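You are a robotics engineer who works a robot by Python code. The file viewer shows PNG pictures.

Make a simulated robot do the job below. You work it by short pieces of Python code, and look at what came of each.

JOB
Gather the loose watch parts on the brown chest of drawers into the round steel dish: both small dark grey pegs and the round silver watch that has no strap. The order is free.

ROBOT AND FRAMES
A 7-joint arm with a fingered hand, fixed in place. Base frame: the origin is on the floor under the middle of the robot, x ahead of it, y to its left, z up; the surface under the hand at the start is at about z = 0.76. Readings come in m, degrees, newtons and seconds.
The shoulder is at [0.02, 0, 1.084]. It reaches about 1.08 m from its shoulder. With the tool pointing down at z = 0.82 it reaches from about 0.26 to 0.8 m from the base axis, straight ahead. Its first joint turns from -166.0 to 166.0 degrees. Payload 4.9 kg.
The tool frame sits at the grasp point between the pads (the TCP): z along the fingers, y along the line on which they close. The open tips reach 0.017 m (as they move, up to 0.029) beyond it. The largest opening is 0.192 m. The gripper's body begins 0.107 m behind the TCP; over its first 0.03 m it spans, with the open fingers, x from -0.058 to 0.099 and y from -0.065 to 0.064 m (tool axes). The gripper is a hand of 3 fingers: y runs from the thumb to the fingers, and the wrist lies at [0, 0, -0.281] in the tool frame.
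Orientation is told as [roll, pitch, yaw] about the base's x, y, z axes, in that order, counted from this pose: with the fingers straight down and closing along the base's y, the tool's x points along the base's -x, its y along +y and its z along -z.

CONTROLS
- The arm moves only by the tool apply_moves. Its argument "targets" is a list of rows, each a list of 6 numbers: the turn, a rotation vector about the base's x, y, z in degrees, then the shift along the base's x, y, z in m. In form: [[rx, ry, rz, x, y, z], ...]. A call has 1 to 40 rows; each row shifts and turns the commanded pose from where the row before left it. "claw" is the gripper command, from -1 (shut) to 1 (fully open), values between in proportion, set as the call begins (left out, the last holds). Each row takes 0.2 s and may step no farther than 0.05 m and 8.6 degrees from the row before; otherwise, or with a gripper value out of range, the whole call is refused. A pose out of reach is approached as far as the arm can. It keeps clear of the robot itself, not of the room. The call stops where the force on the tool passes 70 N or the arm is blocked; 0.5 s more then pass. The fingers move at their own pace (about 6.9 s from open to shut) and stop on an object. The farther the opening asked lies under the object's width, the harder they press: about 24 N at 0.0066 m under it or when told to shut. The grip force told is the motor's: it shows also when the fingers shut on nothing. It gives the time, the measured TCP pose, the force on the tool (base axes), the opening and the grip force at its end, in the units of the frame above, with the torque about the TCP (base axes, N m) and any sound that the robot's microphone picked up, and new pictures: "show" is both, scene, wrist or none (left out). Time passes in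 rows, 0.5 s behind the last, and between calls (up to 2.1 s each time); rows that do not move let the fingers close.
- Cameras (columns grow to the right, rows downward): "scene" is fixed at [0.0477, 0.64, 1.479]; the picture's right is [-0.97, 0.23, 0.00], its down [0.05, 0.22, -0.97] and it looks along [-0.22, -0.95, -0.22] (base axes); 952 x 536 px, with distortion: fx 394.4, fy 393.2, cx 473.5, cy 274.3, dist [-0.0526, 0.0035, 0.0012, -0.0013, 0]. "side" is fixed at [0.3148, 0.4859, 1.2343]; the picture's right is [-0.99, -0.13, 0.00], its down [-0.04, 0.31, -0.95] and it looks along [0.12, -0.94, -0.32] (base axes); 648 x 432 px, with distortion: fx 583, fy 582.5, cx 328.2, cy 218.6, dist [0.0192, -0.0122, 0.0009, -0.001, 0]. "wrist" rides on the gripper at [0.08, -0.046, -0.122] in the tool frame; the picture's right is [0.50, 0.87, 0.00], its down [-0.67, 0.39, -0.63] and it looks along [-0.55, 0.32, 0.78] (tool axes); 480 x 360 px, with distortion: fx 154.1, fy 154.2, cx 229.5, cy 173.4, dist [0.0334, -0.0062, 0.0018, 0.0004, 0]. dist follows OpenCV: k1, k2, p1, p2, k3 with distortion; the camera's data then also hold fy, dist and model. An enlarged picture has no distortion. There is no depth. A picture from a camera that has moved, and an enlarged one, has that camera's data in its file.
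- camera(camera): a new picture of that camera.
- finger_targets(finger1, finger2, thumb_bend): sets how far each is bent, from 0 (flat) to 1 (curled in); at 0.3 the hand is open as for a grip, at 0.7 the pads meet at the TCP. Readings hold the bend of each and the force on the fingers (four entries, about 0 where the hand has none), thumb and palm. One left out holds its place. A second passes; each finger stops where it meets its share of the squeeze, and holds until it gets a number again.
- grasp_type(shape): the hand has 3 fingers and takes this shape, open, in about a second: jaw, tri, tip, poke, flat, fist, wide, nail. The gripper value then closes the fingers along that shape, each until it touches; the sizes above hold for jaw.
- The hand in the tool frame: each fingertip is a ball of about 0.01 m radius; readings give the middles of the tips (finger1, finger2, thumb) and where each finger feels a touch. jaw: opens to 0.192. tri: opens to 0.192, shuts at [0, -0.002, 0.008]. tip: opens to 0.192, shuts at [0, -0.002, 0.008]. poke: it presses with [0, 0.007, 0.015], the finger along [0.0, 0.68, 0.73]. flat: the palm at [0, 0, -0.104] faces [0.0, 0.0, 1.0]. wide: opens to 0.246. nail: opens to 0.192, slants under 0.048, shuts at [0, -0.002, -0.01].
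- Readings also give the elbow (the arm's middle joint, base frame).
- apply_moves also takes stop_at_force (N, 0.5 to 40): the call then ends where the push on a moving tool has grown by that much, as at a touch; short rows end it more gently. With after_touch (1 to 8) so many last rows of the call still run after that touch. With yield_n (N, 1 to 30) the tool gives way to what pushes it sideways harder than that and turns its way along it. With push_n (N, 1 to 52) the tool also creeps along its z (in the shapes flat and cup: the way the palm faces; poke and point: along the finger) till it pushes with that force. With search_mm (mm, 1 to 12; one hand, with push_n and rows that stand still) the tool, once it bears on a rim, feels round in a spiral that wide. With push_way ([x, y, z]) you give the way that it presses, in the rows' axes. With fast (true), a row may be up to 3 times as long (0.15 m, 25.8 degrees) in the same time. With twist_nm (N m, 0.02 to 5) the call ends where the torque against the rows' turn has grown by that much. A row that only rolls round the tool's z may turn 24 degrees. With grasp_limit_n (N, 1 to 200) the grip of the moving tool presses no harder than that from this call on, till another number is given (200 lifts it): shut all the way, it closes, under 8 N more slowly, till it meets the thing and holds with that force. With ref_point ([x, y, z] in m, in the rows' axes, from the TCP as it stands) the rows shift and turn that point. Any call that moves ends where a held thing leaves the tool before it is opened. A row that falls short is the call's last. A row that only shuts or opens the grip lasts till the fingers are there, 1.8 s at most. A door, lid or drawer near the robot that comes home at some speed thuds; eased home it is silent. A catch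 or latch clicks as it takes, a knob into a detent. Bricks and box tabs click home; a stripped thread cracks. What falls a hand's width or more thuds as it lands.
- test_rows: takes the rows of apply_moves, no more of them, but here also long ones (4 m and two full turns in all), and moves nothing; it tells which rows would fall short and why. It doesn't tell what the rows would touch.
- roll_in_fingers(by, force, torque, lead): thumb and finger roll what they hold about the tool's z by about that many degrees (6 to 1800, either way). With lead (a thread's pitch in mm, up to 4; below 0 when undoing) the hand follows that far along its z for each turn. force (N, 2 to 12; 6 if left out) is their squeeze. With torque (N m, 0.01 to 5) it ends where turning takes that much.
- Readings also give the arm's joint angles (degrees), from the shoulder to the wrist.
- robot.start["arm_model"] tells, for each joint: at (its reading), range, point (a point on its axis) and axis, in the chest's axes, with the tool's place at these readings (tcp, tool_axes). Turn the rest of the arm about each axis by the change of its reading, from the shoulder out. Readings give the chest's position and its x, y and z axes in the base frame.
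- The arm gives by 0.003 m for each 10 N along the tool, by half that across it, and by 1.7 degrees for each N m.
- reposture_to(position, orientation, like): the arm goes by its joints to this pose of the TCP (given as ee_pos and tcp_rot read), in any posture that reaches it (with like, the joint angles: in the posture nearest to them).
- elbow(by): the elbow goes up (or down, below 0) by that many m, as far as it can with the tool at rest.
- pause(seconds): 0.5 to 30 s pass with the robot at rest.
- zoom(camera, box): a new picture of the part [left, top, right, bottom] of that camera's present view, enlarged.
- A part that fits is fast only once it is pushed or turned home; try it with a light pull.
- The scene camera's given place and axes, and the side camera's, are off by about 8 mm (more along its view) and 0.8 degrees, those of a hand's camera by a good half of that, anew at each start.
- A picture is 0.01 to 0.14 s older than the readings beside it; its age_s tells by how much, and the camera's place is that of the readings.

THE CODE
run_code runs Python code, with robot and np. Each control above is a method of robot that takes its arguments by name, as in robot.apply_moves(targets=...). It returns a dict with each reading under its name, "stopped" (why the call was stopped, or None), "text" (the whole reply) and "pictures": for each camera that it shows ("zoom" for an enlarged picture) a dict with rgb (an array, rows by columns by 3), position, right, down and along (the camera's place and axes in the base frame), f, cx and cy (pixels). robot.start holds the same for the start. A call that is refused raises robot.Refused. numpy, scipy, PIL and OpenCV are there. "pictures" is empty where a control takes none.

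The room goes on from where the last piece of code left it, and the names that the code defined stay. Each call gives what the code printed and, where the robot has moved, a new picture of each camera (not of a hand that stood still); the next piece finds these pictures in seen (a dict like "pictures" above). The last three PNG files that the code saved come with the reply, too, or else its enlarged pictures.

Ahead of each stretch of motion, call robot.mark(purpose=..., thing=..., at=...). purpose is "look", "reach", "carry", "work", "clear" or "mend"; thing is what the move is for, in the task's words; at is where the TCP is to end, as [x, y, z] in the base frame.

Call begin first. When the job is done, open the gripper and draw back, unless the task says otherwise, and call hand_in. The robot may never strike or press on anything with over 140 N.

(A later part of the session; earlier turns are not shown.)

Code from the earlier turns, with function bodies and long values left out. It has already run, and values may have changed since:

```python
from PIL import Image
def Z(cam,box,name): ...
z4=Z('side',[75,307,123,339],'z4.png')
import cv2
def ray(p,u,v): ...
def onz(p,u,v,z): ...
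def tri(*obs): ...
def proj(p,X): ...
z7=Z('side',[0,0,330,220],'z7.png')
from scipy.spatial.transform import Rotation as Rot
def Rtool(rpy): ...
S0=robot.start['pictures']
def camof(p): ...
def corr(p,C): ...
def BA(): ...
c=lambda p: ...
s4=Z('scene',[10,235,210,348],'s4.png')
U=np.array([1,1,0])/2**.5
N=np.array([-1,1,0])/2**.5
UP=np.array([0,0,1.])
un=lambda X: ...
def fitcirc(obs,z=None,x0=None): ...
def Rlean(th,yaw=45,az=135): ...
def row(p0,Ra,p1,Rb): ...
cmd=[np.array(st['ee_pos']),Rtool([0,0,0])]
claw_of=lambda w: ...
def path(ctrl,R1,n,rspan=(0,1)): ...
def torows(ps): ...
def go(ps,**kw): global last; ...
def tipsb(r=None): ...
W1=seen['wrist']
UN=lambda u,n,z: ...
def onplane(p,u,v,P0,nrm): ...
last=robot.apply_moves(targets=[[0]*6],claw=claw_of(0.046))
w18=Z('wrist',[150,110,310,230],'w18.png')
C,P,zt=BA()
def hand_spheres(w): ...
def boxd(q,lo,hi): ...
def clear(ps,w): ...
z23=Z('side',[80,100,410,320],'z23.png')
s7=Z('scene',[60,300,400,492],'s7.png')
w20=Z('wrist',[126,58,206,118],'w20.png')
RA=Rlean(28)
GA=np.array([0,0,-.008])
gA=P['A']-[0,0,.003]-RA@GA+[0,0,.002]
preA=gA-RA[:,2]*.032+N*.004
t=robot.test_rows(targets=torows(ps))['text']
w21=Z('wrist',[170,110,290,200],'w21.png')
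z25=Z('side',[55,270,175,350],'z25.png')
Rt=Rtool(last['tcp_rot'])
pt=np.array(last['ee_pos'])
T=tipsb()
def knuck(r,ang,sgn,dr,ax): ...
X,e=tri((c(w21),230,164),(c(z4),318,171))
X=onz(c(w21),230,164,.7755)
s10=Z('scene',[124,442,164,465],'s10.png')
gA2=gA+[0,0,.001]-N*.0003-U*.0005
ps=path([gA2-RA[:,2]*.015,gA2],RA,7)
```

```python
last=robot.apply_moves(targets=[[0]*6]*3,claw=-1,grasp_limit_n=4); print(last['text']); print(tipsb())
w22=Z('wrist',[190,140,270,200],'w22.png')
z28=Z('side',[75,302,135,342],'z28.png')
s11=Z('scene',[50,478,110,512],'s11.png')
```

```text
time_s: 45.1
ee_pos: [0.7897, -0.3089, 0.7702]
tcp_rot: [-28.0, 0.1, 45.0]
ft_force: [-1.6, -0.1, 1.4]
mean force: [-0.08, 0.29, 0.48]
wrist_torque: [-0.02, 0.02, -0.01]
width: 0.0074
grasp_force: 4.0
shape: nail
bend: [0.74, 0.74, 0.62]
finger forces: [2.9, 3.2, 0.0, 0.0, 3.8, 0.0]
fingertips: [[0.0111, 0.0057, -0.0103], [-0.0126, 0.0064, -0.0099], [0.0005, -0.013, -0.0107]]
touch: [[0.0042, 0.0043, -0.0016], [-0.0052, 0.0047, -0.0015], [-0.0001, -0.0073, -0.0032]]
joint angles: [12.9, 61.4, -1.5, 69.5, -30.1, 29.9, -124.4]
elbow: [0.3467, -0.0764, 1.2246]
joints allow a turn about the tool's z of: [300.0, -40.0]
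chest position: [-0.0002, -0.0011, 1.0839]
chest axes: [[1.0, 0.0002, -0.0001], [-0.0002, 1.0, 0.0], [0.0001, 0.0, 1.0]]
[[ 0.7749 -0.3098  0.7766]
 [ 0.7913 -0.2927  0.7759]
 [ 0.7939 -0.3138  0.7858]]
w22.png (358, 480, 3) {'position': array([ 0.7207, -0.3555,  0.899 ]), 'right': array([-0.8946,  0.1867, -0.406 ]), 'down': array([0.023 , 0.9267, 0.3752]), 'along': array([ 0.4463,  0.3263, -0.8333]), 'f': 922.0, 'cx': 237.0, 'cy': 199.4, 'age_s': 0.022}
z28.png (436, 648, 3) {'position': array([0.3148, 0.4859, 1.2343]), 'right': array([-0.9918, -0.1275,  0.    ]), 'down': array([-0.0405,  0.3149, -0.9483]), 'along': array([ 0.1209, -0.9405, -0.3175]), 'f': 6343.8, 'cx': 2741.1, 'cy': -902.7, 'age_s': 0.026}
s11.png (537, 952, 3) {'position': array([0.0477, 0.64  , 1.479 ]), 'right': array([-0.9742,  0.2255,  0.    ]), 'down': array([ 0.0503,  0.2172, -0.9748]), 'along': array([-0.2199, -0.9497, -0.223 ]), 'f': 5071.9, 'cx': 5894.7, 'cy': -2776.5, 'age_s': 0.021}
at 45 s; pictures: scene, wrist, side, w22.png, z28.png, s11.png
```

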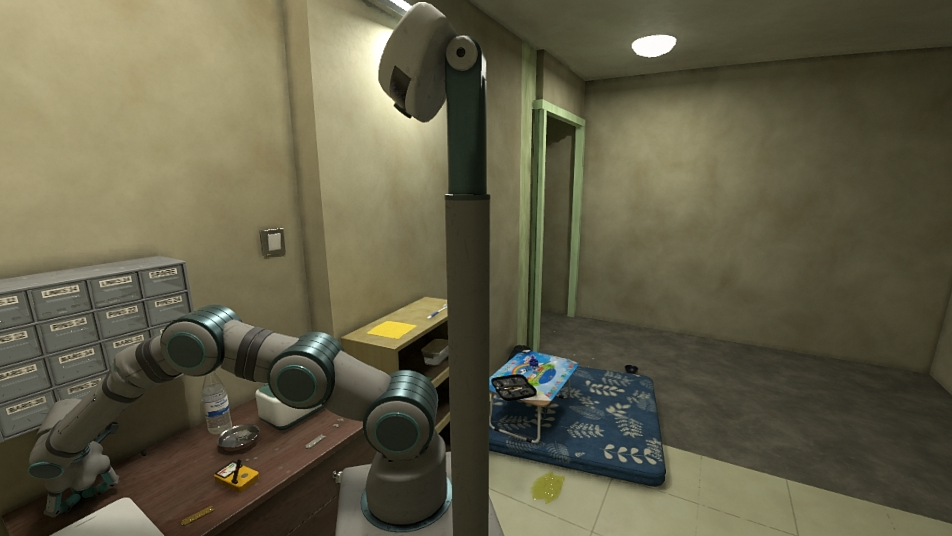

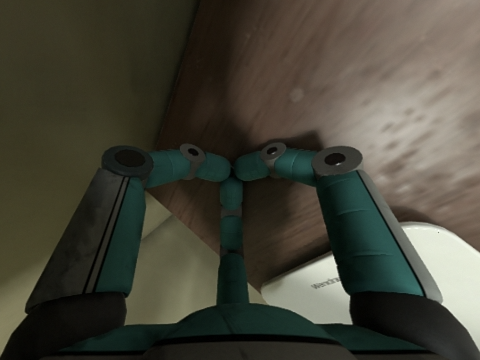

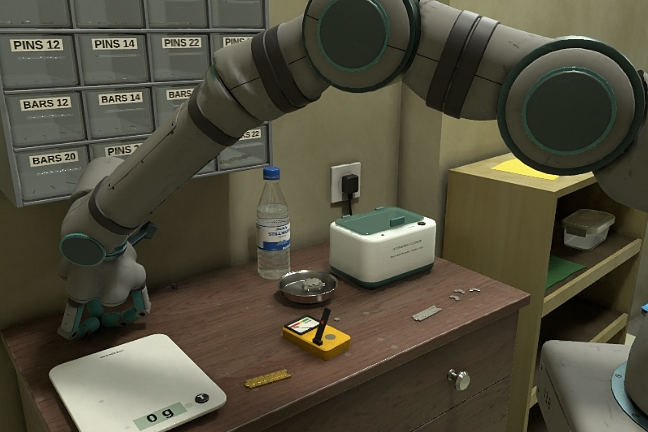

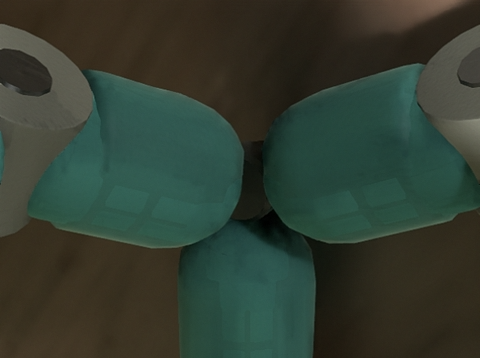

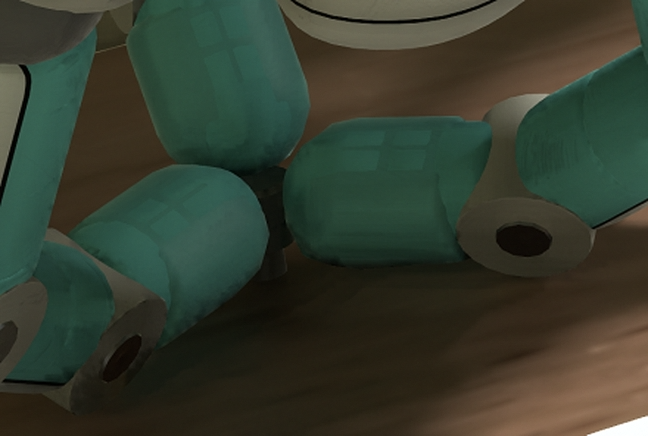

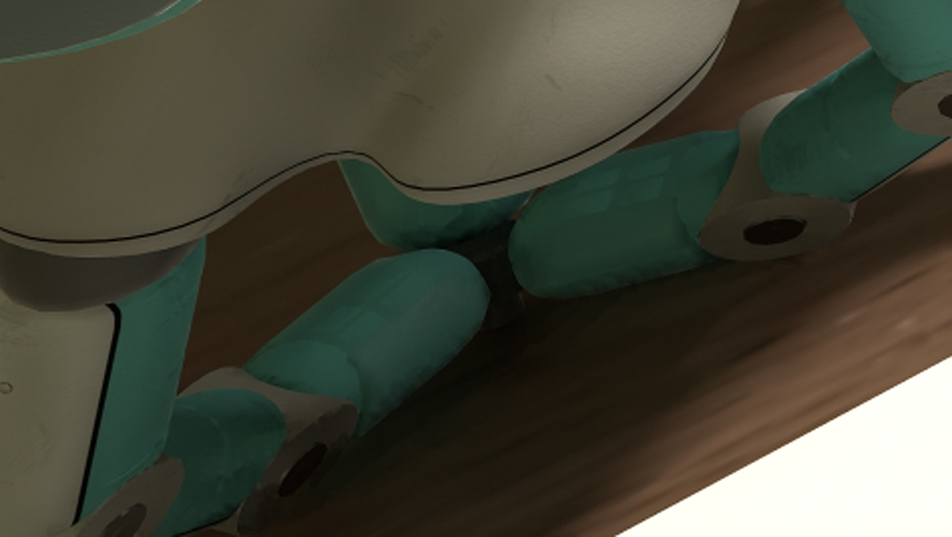

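```python
robot.mark(purpose='carry',thing='small dark grey peg (farther)',at=[0.486,-0.446,0.783])
ps=path([cmd[0]-RA[:,2]*.02,cmd[0]-RA[:,2]*.04+N*.012],RA,7)
r=go(ps); print(tipsb())
px=proj(c(S0['side']),np.array(last['ee_pos'])); 
z29=Z('side',[int(px[0]-30),int(px[1]-24),int(px[0]+30),int(px[1]+16)],'z29.png')
w23=Z('wrist',[190,140,270,200],'w23.png')
z30=Z('side',[268,260,346,312],'z30.png')
```

```text
time_s: 46.8
ee_pos: [0.7692, -0.2865, 0.8028]
tcp_rot: [-28.0, 0.1, 45.0]
ft_force: [0.1, 0.2, 0.4]
wrist_torque: [-0.03, 0.01, -0.01]
width: 0.0057
grasp_force: 4.1
shape: nail
bend: [0.74, 0.74, 0.62]
finger forces: [2.8, 2.1, 0.1, 0.0, 2.6, 0.1]
fingertips: [[0.0104, 0.0059, -0.0095], [-0.0109, 0.0062, -0.0096], [0.0009, -0.0131, -0.0107]]
touch: [[0.003, 0.0028, -0.0027], [-0.0043, 0.0032, -0.0015], [-0.0001, -0.0077, -0.0017]]
joint angles: [11.6, 53.0, 0.1, 77.8, -32.2, 29.1, -121.1]
elbow: [0.3254, -0.0634, 1.268]
joints allow a turn about the tool's z of: [290.0, -50.0]
chest position: [-0.0002, -0.0011, 1.0839]
chest axes: [[1.0, 0.0002, -0.0001], [-0.0002, 1.0, 0.0], [0.0001, 0.0, 1.0]]
cmd [ 0.7679 -0.2879  0.8038]
[[ 0.755  -0.287   0.8084]
 [ 0.7699 -0.2717  0.8083]
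 [ 0.7732 -0.2917  0.8184]]
z29.png (436, 648, 3) {'position': array([0.3148, 0.4859, 1.2343]), 'right': array([-0.9918, -0.1275,  0.    ]), 'down': array([-0.0405,  0.3149, -0.9483]), 'along': array([ 0.1209, -0.9405, -0.3175]), 'f': 6352.4, 'cx': 2788.1, 'cy': -730.1, 'age_s': 0.03}
w23.png (358, 480, 3) {'position': array([ 0.699 , -0.3316,  0.9342]), 'right': array([-0.8949,  0.1855, -0.4058]), 'down': array([0.0219, 0.9268, 0.3751]), 'along': array([ 0.4457,  0.3267, -0.8335]), 'f': 922.0, 'cx': 237.0, 'cy': 199.4, 'age_s': 0.026}
z30.png (436, 648, 3) {'position': array([0.3148, 0.4859, 1.2343]), 'right': array([-0.9918, -0.1275,  0.    ]), 'down': array([-0.0405,  0.3149, -0.9483]), 'along': array([ 0.1209, -0.9405, -0.3175]), 'f': 4850.4, 'cx': 500.1, 'cy': -342.5, 'age_s': 0.03}
at 47 s; pictures: scene, wrist, side, z29.png, w23.png, z30.png
```

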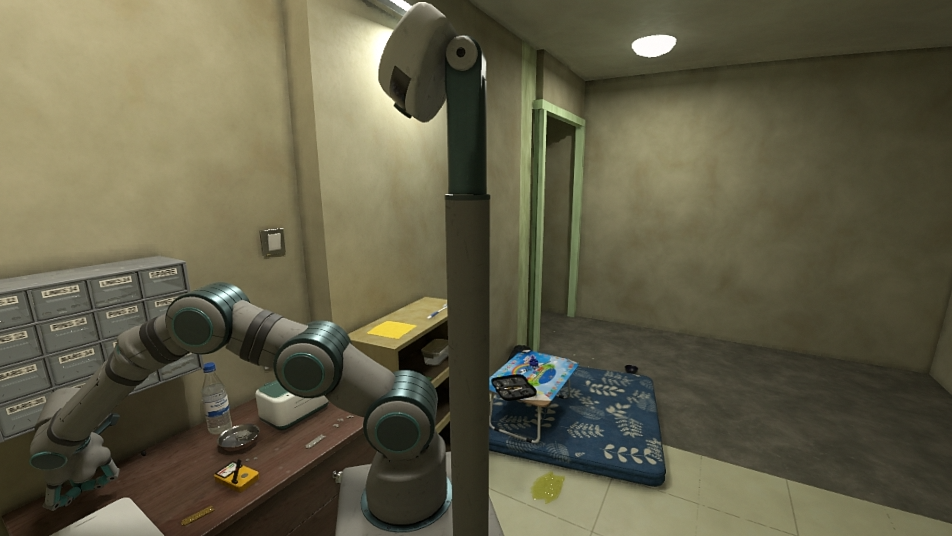

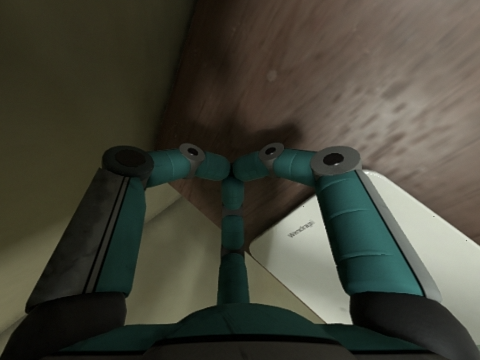

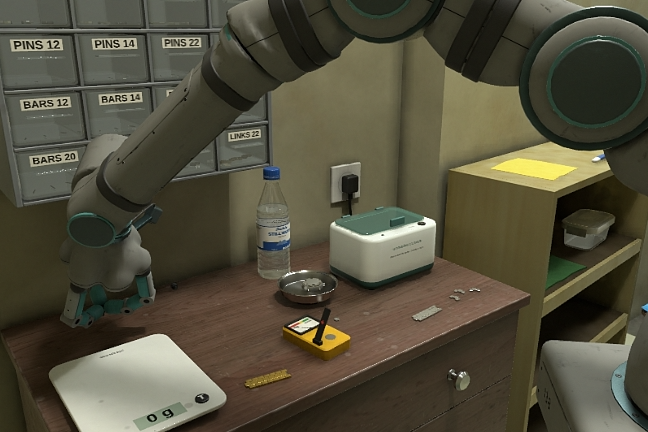

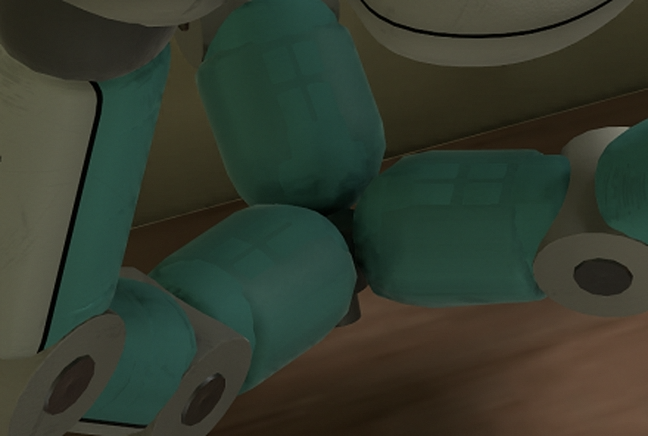

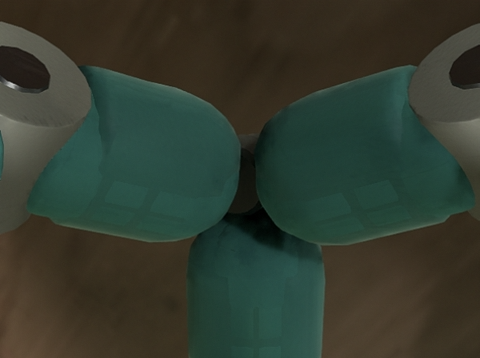

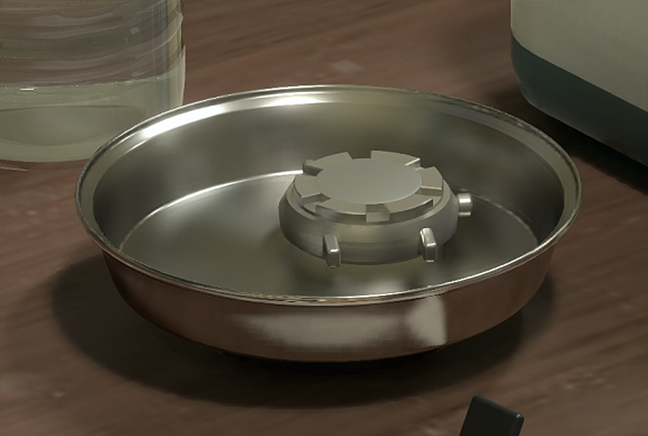

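```python
Wd=tri((c(z30),369,180),(c(w18),243,168)); print(Wd,un(Wd[0])); Wd=Wd[0]
Dc=np.array([.469,-.4622,.772])
def fing_spheres(w):
    r=w/2+.01; S=[]
    for ang in (30,150,270):
        a=np.radians(ang); rad=np.array([np.cos(a),np.sin(a),0]); lat=np.array([-np.sin(a),np.cos(a),0])
        for t in np.linspace(0,1,6):
            for s in (-1,1):
                S.append((rad*(r+.027*t)+lat*s*(.001+.004*t)+[0,0,-.0105-.0075*t],.0098))
                S.append((rad*(r+.027+.024*t)+lat*s*.005+[0,0,-.018-.034*t],.0105+.002*t))
    return S
def dishgap(p,R,S):
    g=1
    for s,rr in S:
        X=p+R@s; rho=np.linalg.norm(X[:2]-Dc[:2])
        g=min(g,np.hypot(max(abs(rho-.0535)-.002,0),X[2]-.790)-rr,X[2]-.772-rr,np.hypot(rho-.049,X[2]-.78)-rr,
              np.hypot(max(np.linalg.norm(X[:2]-Wd[:2])-.019,0),max(X[2]-.785,0))-rr)
    return g
S=fing_spheres(.017)+fing_spheres(.006); res=[]
for u,n in ((.028,-.665),(.028,-.655),(.024,-.645)):
  for yaw in (10,25,40):
    for th,az in ((5,135),(8,135),(8,180),(12,180),(10,200)):
        R=Rlean(th,yaw,az); z=.795
        while dishgap(UN(u,n,z),R,S)>.0015: z-=.001
        cl=clear([(UN(u,n,z),R)],.017); res.append((round(z+.001,4),u,n,yaw,th,az,cl['bottle'][0],cl['cab'][0],cl['cleaner'][0]))
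for x in sorted(res)[:16]: print(x)
```

```text
(array([ 0.46  , -0.472 ,  0.7881]), [0.0011, 0.0011]) [-0.0085 -0.659   0.7881]
(0.784, 0.028, -0.665, 10, 10, 200, 0.0168, 0.0345, 0.0004)
(0.786, 0.028, -0.665, 10, 8, 180, 0.0179, 0.0321, 0.0103)
(0.786, 0.028, -0.665, 10, 12, 180, 0.0209, 0.0461, 0.0022)
(0.788, 0.028, -0.665, 25, 8, 180, 0.012, 0.0319, 0.0147)
(0.788, 0.028, -0.655, 25, 8, 180, 0.0219, 0.041, 0.0147)
(0.788, 0.028, -0.655, 25, 10, 200, 0.0201, 0.0422, 0.0063)
(0.788, 0.028, -0.655, 40, 8, 180, 0.0218, 0.041, 0.0206)
(0.789, 0.024, -0.645, 10, 5, 135, 0.0373, 0.0436, 0.0253)
(0.789, 0.024, -0.645, 25, 5, 135, 0.0314, 0.0436, 0.0276)
(0.789, 0.028, -0.665, 10, 5, 135, 0.0171, 0.0232, 0.0273)
(0.789, 0.028, -0.665, 10, 8, 135, 0.0202, 0.034, 0.0263)
(0.789, 0.028, -0.665, 25, 5, 135, 0.0126, 0.0232, 0.0296)
(0.789, 0.028, -0.665, 25, 10, 200, 0.0101, 0.0339, 0.0072)
(0.789, 0.028, -0.665, 40, 5, 135, 0.0128, 0.0232, 0.0353)
(0.789, 0.028, -0.665, 40, 8, 180, 0.012, 0.0319, 0.0215)
(0.789, 0.028, -0.655, 10, 5, 135, 0.0271, 0.0331, 0.0273)
at 47 s; pictures: none, as the robot has not moved
```

```python
RD=Rlean(7,18,170); z=.795
while dishgap(UN(.028,-.661,z),RD,S)>.002: z-=.0005
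dA=UN(.028,-.661,z+.0005); print(dA)
ps=path([UN(.30,-.65,.85),UN(.10,-.60,.85),UN(.028,-.655,.86),dA+[0,0,.04],dA],RD,20,(.1,.85))
cl=clear(ps,.008); print(cl)
assert min(v[0] for k,v in cl.items() if k!='dish')>.012
t=robot.test_rows(targets=torows(ps))['text']; assert t.startswith('every')
r=go(ps); print(tipsb())
z31=Z('side',[262,250,352,310],'z31.png')
w24=Z('wrist',[150,110,310,230],'w24.png')
```

```text
[ 0.4872 -0.4476  0.7875]
{'table': (0.0264, 19), 'cab': (0.0238, 13), 'wall': (0.0749, 0), 'bottle': (0.0219, 18), 'cleaner': (0.0176, 19), 'tester': (0.0578, 19), 'lever': (0.0779, 11), 'scale': (0.0316, 2), 'dish': (0.0105, 19)}
time_s: 51.2
ee_pos: [0.4869, -0.4474, 0.7857]
tcp_rot: [-3.5, -6.0, 18.3]
ft_force: [0.4, 0.3, 0.2]
wrist_torque: [0.0, 0.01, -0.03]
width: 0.0061
grasp_force: 3.0
shape: nail
bend: [0.74, 0.74, 0.62]
finger forces: [1.6, 2.7, 0.0, 0.0, 3.8, 0.1]
fingertips: [[0.0098, 0.0053, -0.0112], [-0.0123, 0.0056, -0.0092], [0.0002, -0.0121, -0.0113]]
touch: [[0.0031, 0.0035, -0.0037], [-0.0051, 0.0031, -0.0045], [0.0004, -0.0062, -0.0022]]
joint angles: [39.0, 42.3, 2.3, 86.9, 4.6, 42.5, -150.4]
elbow: [0.233, -0.1735, 1.3189]
joints allow a turn about the tool's z of: [320.0, -20.0]
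chest position: [-0.0002, -0.0011, 1.0839]
chest axes: [[1.0, 0.0002, -0.0001], [-0.0002, 1.0, 0.0], [0.0001, 0.0, 1.0]]
cmd [ 0.4872 -0.4476  0.7875]
[[ 0.4747 -0.4451  0.7955]
 [ 0.4957 -0.438   0.7958]
 [ 0.4891 -0.4587  0.7976]]
z31.png (436, 648, 3) {'position': array([0.3148, 0.4859, 1.2343]), 'right': array([-0.9918, -0.1275,  0.    ]), 'down': array([-0.0405,  0.3149, -0.9483]), 'along': array([ 0.1209, -0.9405, -0.3175]), 'f': 4202.5, 'cx': 476.5, 'cy': -224.7, 'age_s': 0.023}
w24.png (358, 480, 3) {'position': array([ 0.4116, -0.5133,  0.9021]), 'right': array([-0.7391,  0.6654, -0.1046]), 'down': array([0.4399, 0.5944, 0.6732]), 'along': array([ 0.5101,  0.4516, -0.7321]), 'f': 462.9, 'cx': 238.5, 'cy': 189.6, 'age_s': 0.052}
at 51 s; pictures: scene, wrist, side, z31.png, w24.png
```

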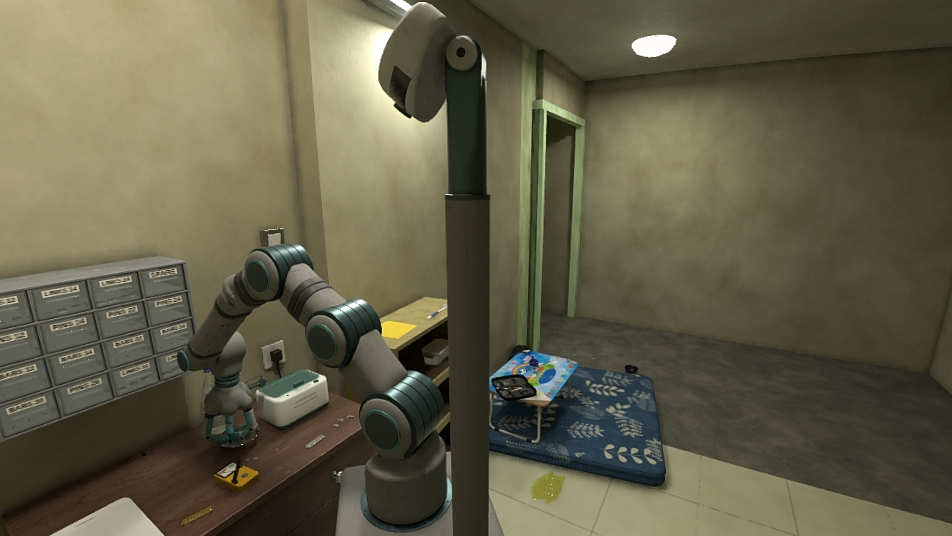

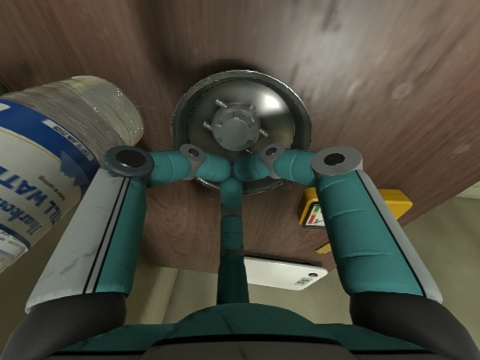

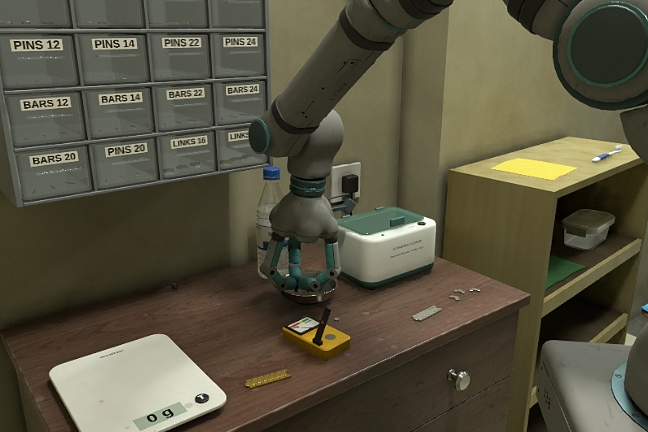

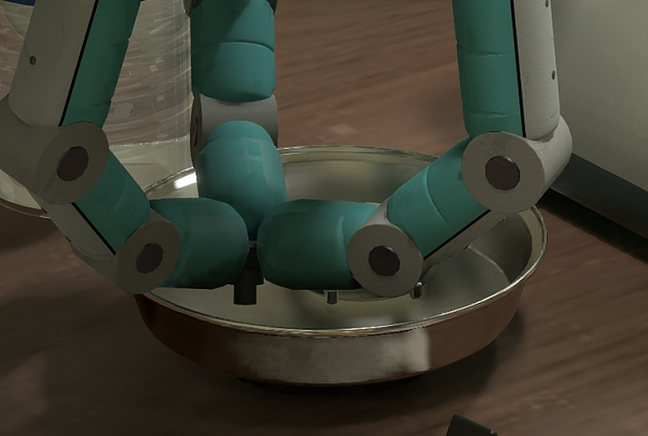

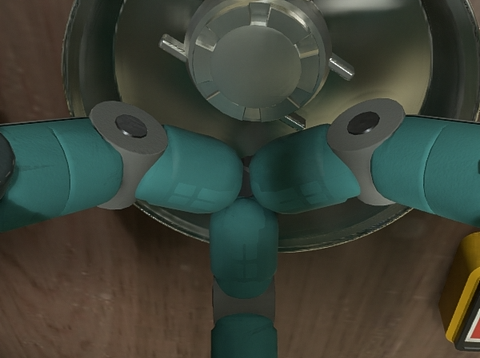

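```python
robot.mark(purpose='clear',thing='small dark grey peg (farther)',at=[float(x) for x in dA])
last=robot.apply_moves(targets=[[0]*6],claw=claw_of(0.018)); print(last['text'])
z31=Z('side',[262,250,352,310],'z31.png')
w24=Z('wrist',[150,70,310,190],'w24.png')
z32=Z('side',[150,272,198,304],'z32.png')
```

```text
time_s: 52.2
ee_pos: [0.4868, -0.4473, 0.7857]
tcp_rot: [-3.5, -6.0, 18.3]
ft_force: [-0.2, 0.0, 0.3]
mean force: [0.11, -0.35, 0.16]
wrist_torque: [0.02, -0.03, -0.02]
width: 0.0177
grasp_force: 0.1
shape: nail
bend: [0.72, 0.72, 0.6]
finger forces: [0.1, 0.1, 0.1, 0.1, 0.0, 0.1]
fingertips: [[0.0163, 0.0094, -0.0106], [-0.0165, 0.0091, -0.0102], [0.0004, -0.0194, -0.0109]]
joint angles: [39.0, 42.2, 2.3, 86.9, 4.6, 42.5, -150.4]
elbow: [0.233, -0.1735, 1.3189]
joints allow a turn about the tool's z of: [320.0, -20.0]
chest position: [-0.0002, -0.0011, 1.0839]
chest axes: [[1.0, 0.0002, -0.0001], [-0.0002, 1.0, 0.0], [0.0001, 0.0, 1.0]]
z31.png (436, 648, 3) {'position': array([0.3148, 0.4859, 1.2343]), 'right': array([-0.9918, -0.1275,  0.    ]), 'down': array([-0.0405,  0.3149, -0.9483]), 'along': array([ 0.1209, -0.9405, -0.3175]), 'f': 4202.5, 'cx': 476.5, 'cy': -224.7, 'age_s': 0.021}
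w24.png (358, 480, 3) {'position': array([ 0.4115, -0.5132,  0.9022]), 'right': array([-0.739 ,  0.6654, -0.1048]), 'down': array([0.44  , 0.5945, 0.673 ]), 'along': array([ 0.5102,  0.4514, -0.7322]), 'f': 464.5, 'cx': 238.5, 'cy': 308.3, 'age_s': 0.051}
z32.png (436, 648, 3) {'position': array([0.3148, 0.4859, 1.2343]), 'right': array([-0.9918, -0.1275,  0.    ]), 'down': array([-0.0405,  0.3149, -0.9483]), 'along': array([ 0.1209, -0.9405, -0.3175]), 'f': 7905.5, 'cx': 2409.3, 'cy': -720.9, 'age_s': 0.021}
at 52 s; pictures: scene, wrist, side, z31.png, w24.png, z32.png
```

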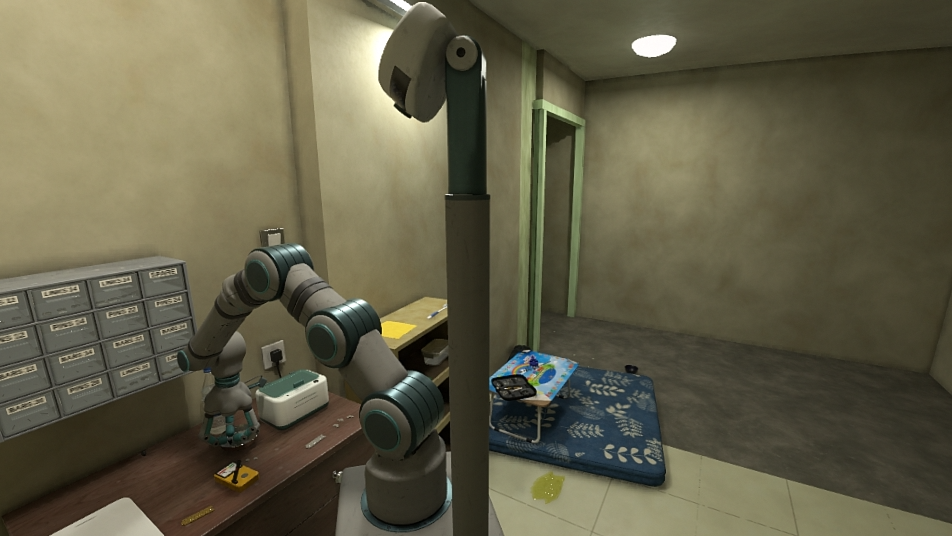

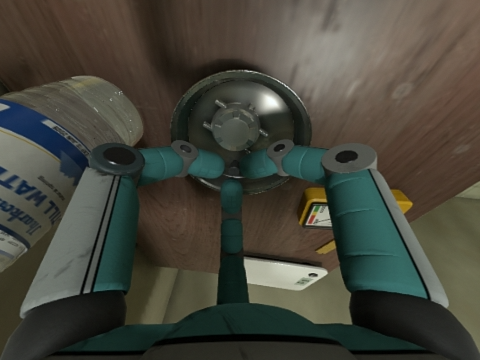

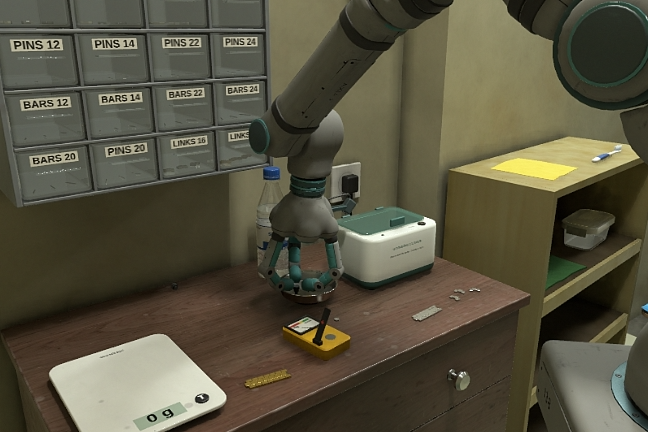

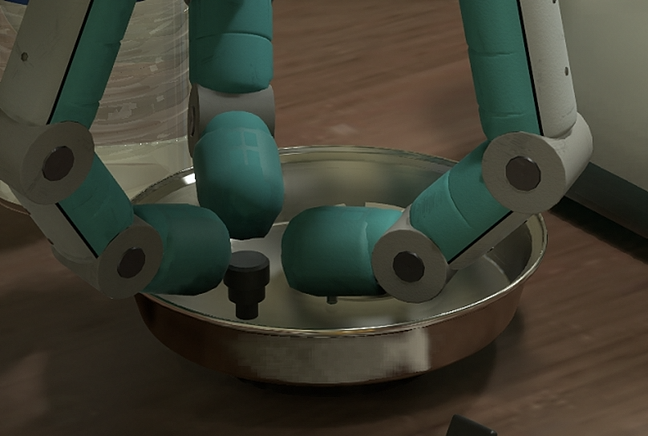

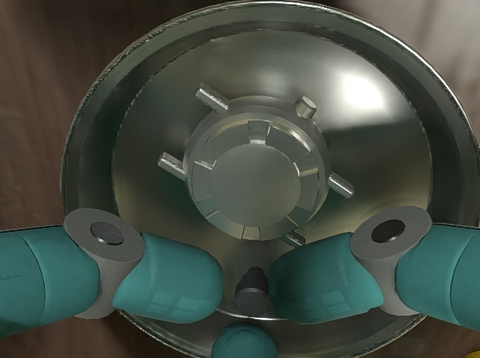

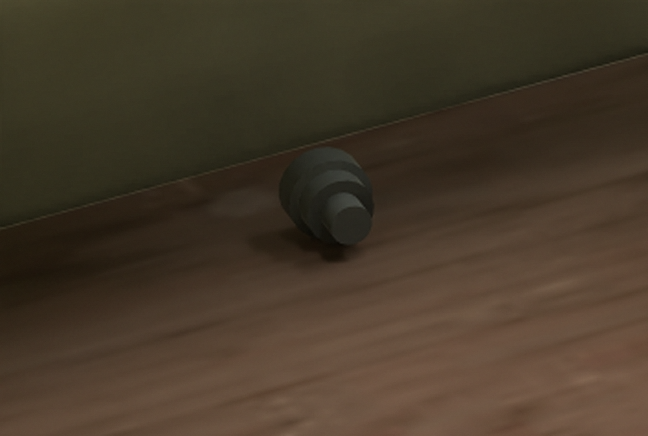

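```python
Bthin=tri((c(z32),350,223),(c(s10),487,291),(c(w20),285,214)); print(Bthin,un(Bthin[0]))
Bhead=tri((c(z32),323,190),(c(s10),470,262),(c(w20),218,160)); print(Bhead,un(Bhead[0]))
for p,u,v in ((z32,350,223),(s10,487,291),(w20,285,214),(z32,323,190),(s10,470,262),(w20,218,160)): print(un(onz(c(p),u,v,.7663)))
print('edge',[un(onz(c(p),u,v,.7605)) for p,u,v in ((z32,0,228),(z32,648,54),(w20,84,0),(w20,20,357),(s10,930,0))])
o,d=ray(c(s4),843,141); X=o+d*(-.7075-o@N)/(d@N); print('cab top front',un(X),'back',un(onz(c(s4),766,122,X[2])))
print('cab bottom left side',un(onz(c(z7),0,370,1.001)))
z33=Z('side',[305,150,395,210],'z33.png')
print('socket corner',tri((c(z23),490,131),(c(s7),587,123)),un(tri((c(z23),490,131),(c(s7),587,123))[0]), un(tri((c(z23),550,123),(c(s7),650,106))[0]))
print('pegA in dish',un(tri((c(z31),246,259),(c(w24),252,302))[0]))
Image.fromarray(W1['rgb']).save('tmp.png')
w25=Z('wrist',[90,200,250,320],'w25.png')
```

```text
(array([ 0.7089, -0.4455,  0.7702]), [0.0019, 0.0013, 0.0031]) [ 0.1863 -0.8163  0.7702]
(array([ 0.7177, -0.4565,  0.7699]), [0.0012, 0.001, 0.002]) [ 0.1847 -0.8303  0.7699]
[ 0.1839 -0.8269  0.7663]
[ 0.1847 -0.8255  0.7663]
[ 0.1852 -0.816   0.7663]
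[ 0.1824 -0.8392  0.7663]
[ 0.183  -0.8386  0.7663]
[ 0.1844 -0.8309  0.7663]
edge [array([ 0.2184, -0.8663,  0.7605]), array([ 0.1204, -0.8669,  0.7605]), array([ 0.1774, -0.867 ,  0.7605]), array([ 0.2511, -0.8665,  0.7605]), array([ 0.0969, -0.8655,  0.7605])]
cab top front [ 0.039  -0.7075  1.299 ] back [ 0.0334 -0.825   1.299 ]
cab bottom left side [ 0.4379 -0.8333  1.001 ]
z33.png (436, 648, 3) {'position': array([0.3148, 0.4859, 1.2343]), 'right': array([-0.9918, -0.1275,  0.    ]), 'down': array([-0.0405,  0.3149, -0.9483]), 'along': array([ 0.1209, -0.9405, -0.3175]), 'f': 4194.9, 'cx': 166.9, 'cy': 495.9, 'age_s': 0.021}
socket corner (array([ 0.4661, -0.768 ,  0.9355]), [0.001, 0.001]) [-0.2135 -0.8726  0.9355] [-0.2969 -0.8633  0.9335]
pegA in dish [ 0.0286 -0.658   0.7903]
w25.png (358, 480, 3) {'position': array([ 0.4115, -0.5132,  0.9022]), 'right': array([-0.739 ,  0.6654, -0.1048]), 'down': array([0.44  , 0.5945, 0.673 ]), 'along': array([ 0.5102,  0.4514, -0.7322]), 'f': 471.3, 'cx': 417.3, 'cy': -77.9, 'age_s': 0.051}
at 52 s; pictures: z33.png, tmp.png, w25.png
```

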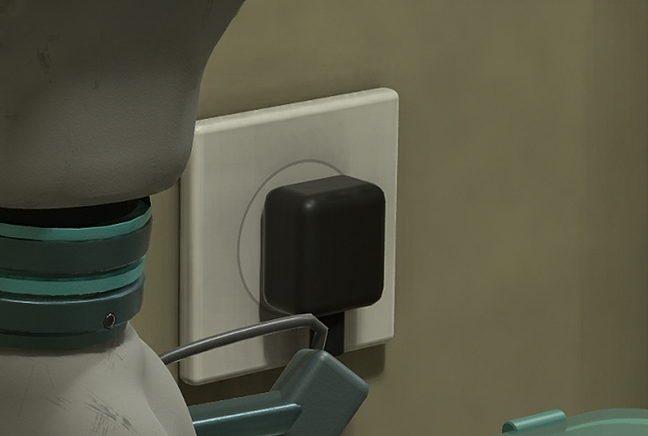

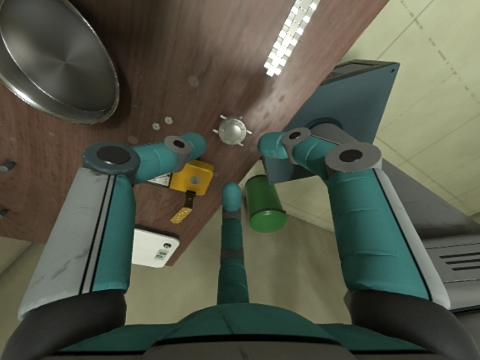

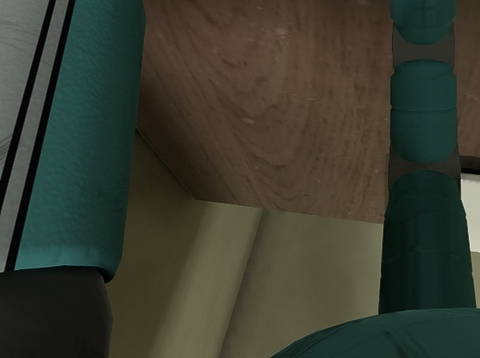

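```python
RC=Rlean(43.5); M=np.array([0,.0095,.0075])
gC=UN(.1835,-.8362,.7715)-RC@M; preC=gC+UP*.02+N*.028
print(gC,un(gC),clear([(gC,RC)],.0))
ps=path([cmd[0]+[0,0,.05],UN(.028,-.64,.87),UN(.10,-.60,.86),UN(.185,-.66,.85),UN(.185,-.73,.83),preC],RC,20,(.12,.72))
cl=clear(ps,.018); print(cl); print([un(p) for p,R in ps[:6]])
t=robot.test_rows(targets=torows(ps+[(gC,RC)]))['text']; print(t)
assert t.startswith('every') and min(v[0] for k,v in cl.items() if k!='dish')>.012
robot.mark(purpose='reach',thing='small dark grey peg (lying by the wall)',at=[float(x) for x in gC])
r=go(ps); print([un(t) for t in tipsb()])
w26=Z('wrist',[150,80,310,200],'w26.png')
z34=Z('side',[110,130,380,310],'z34.png')
```

```text
[ 0.7223 -0.4628  0.7835] [ 0.1835 -0.8379  0.7835] {'table': (0.0106, 0), 'cab': (0.0161, 0), 'wall': (0.0035, 0), 'bottle': (0.0531, 0), 'cleaner': (0.1799, 0), 'tester': (0.157, 0), 'lever': (0.1825, 0), 'scale': (0.0778, 0), 'dish': (0.0973, 0)}
{'table': (0.0275, 19), 'cab': (0.0227, 19), 'wall': (0.0249, 19), 'bottle': (0.0174, 0), 'cleaner': (0.0197, 0), 'tester': (0.0568, 0), 'lever': (0.075, 7), 'scale': (0.0443, 14), 'dish': (0.0087, 0)}
[array([ 0.028 , -0.661 ,  0.7899]), array([ 0.028 , -0.6607,  0.7967]), array([ 0.0285, -0.6595,  0.8074]), array([ 0.0306, -0.6563,  0.821 ]), array([ 0.0374, -0.6504,  0.8355]), array([ 0.0519, -0.6438,  0.8467])]
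every row is in reach
fingertips at the last pose, as now bent (base frame): [[0.701, -0.464, 0.785], [0.724, -0.442, 0.784], [0.727, -0.467, 0.804]]
time_s: 56.9
ee_pos: [0.702, -0.4421, 0.8008]
tcp_rot: [-43.2, 0.4, 45.4]
ft_force: [0.5, 0.1, -0.8]
wrist_torque: [-0.01, 0.02, 0.01]
width: 0.0183
grasp_force: 0.1
shape: nail
bend: [0.72, 0.72, 0.6]
finger forces: [0.0, 0.0, 0.0, 0.1, 0.0, 0.0]
fingertips: [[0.0158, 0.0098, -0.0106], [-0.0167, 0.0088, -0.0094], [0.0004, -0.0194, -0.0109]]
joint angles: [30.7, 29.2, 42.7, 67.8, -102.3, 10.0, -67.3]
elbow: [0.2537, -0.1396, 1.2596]
joints allow a turn about the tool's z of: [300.0, -130.0]
chest position: [-0.0002, -0.0011, 1.0839]
chest axes: [[1.0, 0.0002, -0.0001], [-0.0002, 1.0, 0.0], [0.0001, 0.0, 1.0]]
cmd [ 0.7025 -0.443   0.8035]
[array([ 0.1679, -0.7947,  0.8019]), array([ 0.2004, -0.796 ,  0.8015]), array([ 0.1836, -0.8157,  0.822 ])]
w26.png (358, 480, 3) {'position': array([ 0.6101, -0.4642,  0.9243]), 'right': array([-0.8017,  0.0868, -0.5914]), 'down': array([-0.0352,  0.9809,  0.1916]), 'along': array([ 0.5967,  0.1743, -0.7833]), 'f': 463.5, 'cx': 238.5, 'cy': 278.5, 'age_s': 0.046}
z34.png (436, 648, 3) {'position': array([0.3148, 0.4859, 1.2343]), 'right': array([-0.9918, -0.1275,  0.    ]), 'down': array([-0.0405,  0.3149, -0.9483]), 'along': array([ 0.1209, -0.9405, -0.3175]), 'f': 1402.9, 'cx': 523.1, 'cy': 214.8, 'age_s': 0.05}
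at 57 s; pictures: scene, wrist, side, w26.png, z34.png
```

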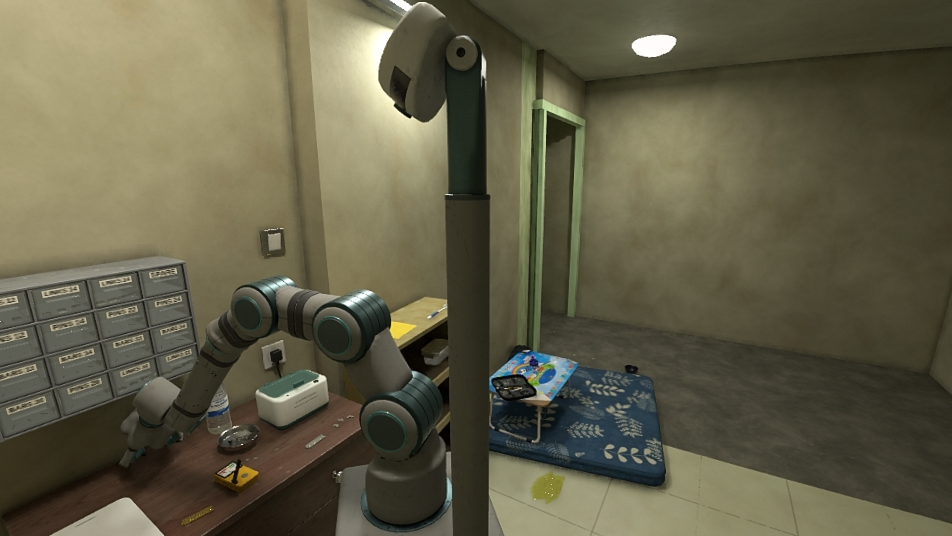

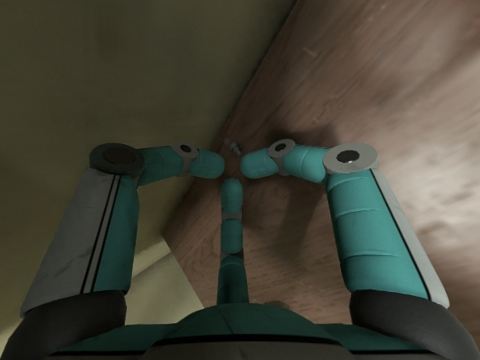

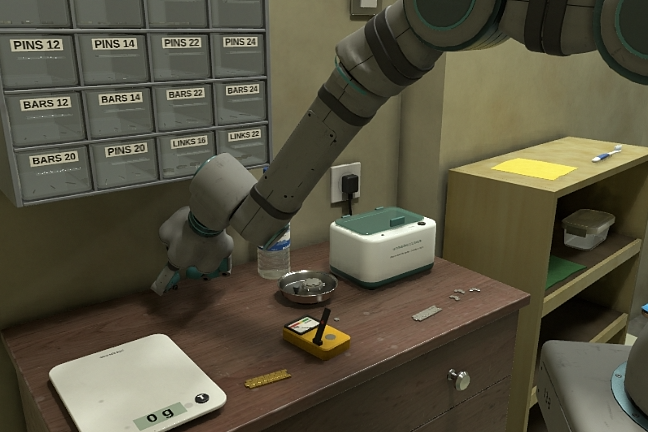

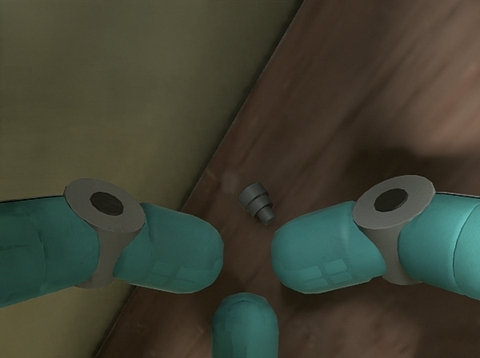

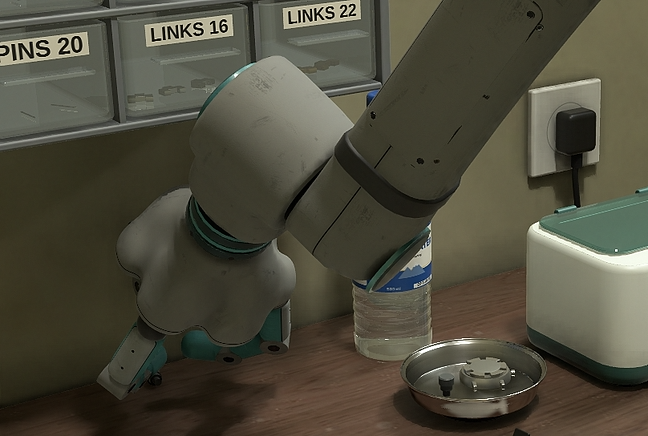

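```python
AM=robot.start['arm_model']
def fk(q):
    Rm=np.eye(3); t=np.zeros(3); out=[]
    for i in range(7):
        a=np.array(AM['axis'][i]); p=np.array(AM['point'][i])
        out.append((Rm@p+t+np.array(last['chest position']),Rm@a))
        Ri=Rot.from_rotvec(a/np.linalg.norm(a)*np.radians(q[i]-AM['at'][i])).as_matrix()
        t=t+Rm@(p-Ri@p); Rm=Rm@Ri
    return out,Rm@np.array(AM['tcp'])+t+np.array(last['chest position'])
J,tcp=fk(last['joint angles']); print(tcp,last['ee_pos'])
Rt=Rtool(last['tcp_rot']); pt=np.array(last['ee_pos']); wp=pt-Rt[:,2]*.281; a6=J[5][1]; print(un(wp),un(a6),Rt.T@a6)
z35=Z('side',[150,140,300,240],'z35.png'); s12=Z('scene',[100,360,220,428],'s12.png')
e1=Rt[:,2]; e2=np.cross(a6,e1)
for p,nm in ((z35,'z35o.png'),(s12,'s12o.png')):
    im=p['rgb'].copy()
    for L,col in ((.04,(255,0,0)),(.05,(255,255,0))):
        for a in np.linspace(0,2*np.pi,60):
            x=proj(c(p),wp-a6*L+.031*(e1*np.cos(a)+e2*np.sin(a))); cv2.circle(im,(int(x[0]),int(x[1])),1,col,-1)
    for ax in (.21,.32):
        for a in np.linspace(0,2*np.pi,60):
            x=proj(c(p),pt-e1*ax+.037*(a6*np.cos(a)+e2*np.sin(a))); cv2.circle(im,(int(x[0]),int(x[1])),1,(0,120,255),-1)
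    Image.fromarray(im).save(nm)
w27=Z('wrist',[195,120,275,180],'w27.png')
```

```text
[ 0.7018 -0.4449  0.8036] [0.702, -0.4421, 0.8008]
[ 0.1839 -0.6166  1.0056] [-0.3904  0.6694 -0.6321] [0.3813 0.9245 0.0026]
z35.png (436, 648, 3) {'position': array([0.3148, 0.4859, 1.2343]), 'right': array([-0.9918, -0.1275,  0.    ]), 'down': array([-0.0405,  0.3149, -0.9483]), 'along': array([ 0.1209, -0.9405, -0.3175]), 'f': 2525.1, 'cx': 769.8, 'cy': 342.1, 'age_s': 0.05}
s12.png (537, 952, 3) {'position': array([0.0477, 0.64  , 1.479 ]), 'right': array([-0.9742,  0.2255,  0.    ]), 'down': array([ 0.0503,  0.2172, -0.9748]), 'along': array([-0.2199, -0.9497, -0.223 ]), 'f': 2788.0, 'cx': 2783.0, 'cy': -614.8, 'age_s': 0.045}
w27.png (358, 480, 3) {'position': array([ 0.6101, -0.4642,  0.9243]), 'right': array([-0.8017,  0.0868, -0.5914]), 'down': array([-0.0352,  0.9809,  0.1916]), 'along': array([ 0.5967,  0.1743, -0.7833]), 'f': 923.3, 'cx': 207.4, 'cy': 319.0, 'age_s': 0.046}
at 57 s; pictures: z35o.png, s12o.png, w27.png
```

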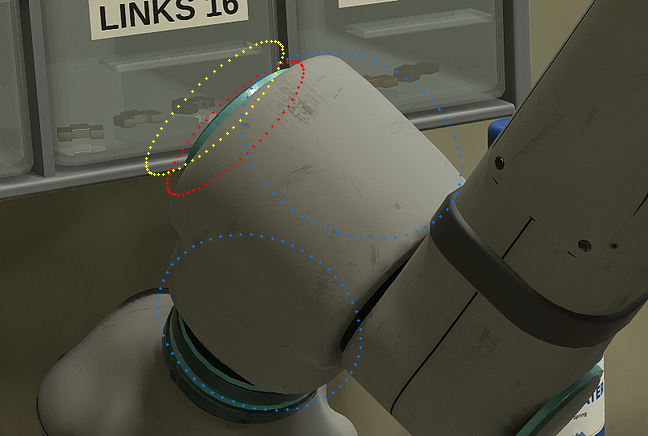

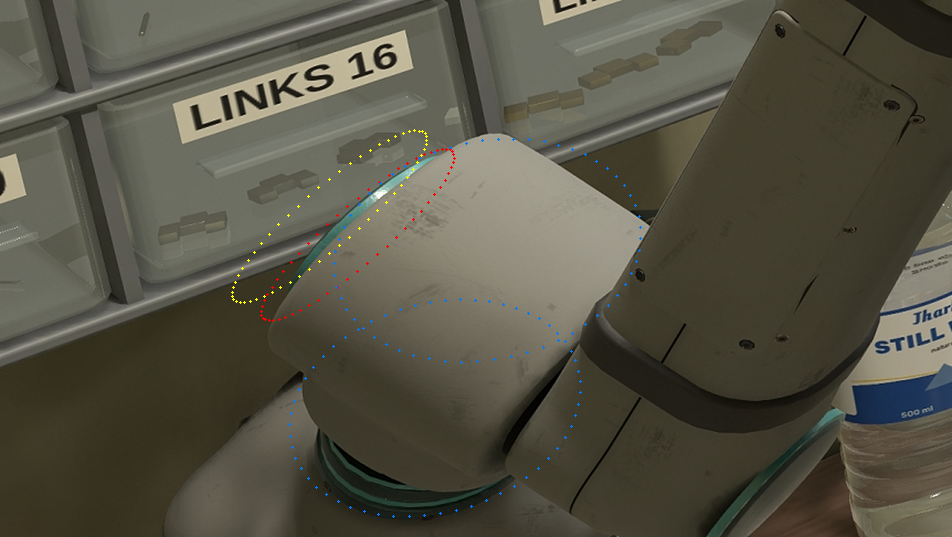

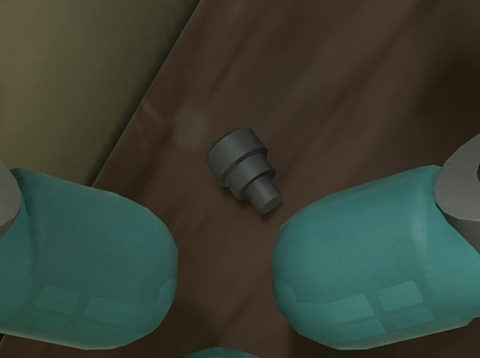

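```python
print([un(onz(c(w27),u,v,.7663)) for u,v in ((226,145),(271,206))])
last=robot.finger_targets(finger1=0.65,finger2=0.65,thumb_bend=0.70); print(last['text']); print([un(t) for t in tipsb()])
w28=Z('wrist',[175,105,295,195],'w28.png')
z36=Z('side',[140,245,230,305],'z36.png')
```

```text
[array([ 0.1821, -0.8403,  0.7663]), array([ 0.1842, -0.8248,  0.7663])]
time_s: 58.1
ee_pos: [0.7021, -0.442, 0.8009]
tcp_rot: [-43.2, 0.3, 45.4]
ft_force: [0.2, -0.1, 0.0]
mean force: [0.07, 0.2, 0.15]
wrist_torque: [0.02, 0.03, -0.01]
width: 0.0084
grasp_force: 0.0
shape: fingers
bend: [0.74, 0.74, 0.63]
finger forces: [0.0, 0.0, 0.0, 0.1, 0.1, 0.0]
fingertips: [[0.0116, 0.0064, -0.0113], [-0.0122, 0.0077, -0.0102], [0.0, -0.0136, -0.0073]]
joint angles: [30.7, 29.2, 42.8, 67.8, -102.4, 10.0, -67.2]
elbow: [0.2507, -0.1388, 1.2622]
chest position: [-0.0002, -0.0011, 1.0839]
chest axes: [[1.0, 0.0002, -0.0001], [-0.0002, 1.0, 0.0], [0.0001, 0.0, 1.0]]
[array([ 0.1723, -0.7967,  0.8048]), array([ 0.196 , -0.7963,  0.803 ]), array([ 0.184 , -0.8139,  0.8155])]
w28.png (358, 480, 3) {'position': array([ 0.6101, -0.4641,  0.9243]), 'right': array([-0.8014,  0.0866, -0.5918]), 'down': array([-0.0353,  0.9809,  0.1914]), 'along': array([ 0.5971,  0.1742, -0.783 ]), 'f': 616.3, 'cx': 218.4, 'cy': 272.2, 'age_s': 0.024}
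z36.png (436, 648, 3) {'position': array([0.3148, 0.4859, 1.2343]), 'right': array([-0.9918, -0.1275,  0.    ]), 'down': array([-0.0405,  0.3149, -0.9483]), 'along': array([ 0.1209, -0.9405, -0.3175]), 'f': 4213.8, 'cx': 1356.3, 'cy': -189.0, 'age_s': 0.028}
at 58 s; pictures: scene, wrist, side, w28.png, z36.png
```

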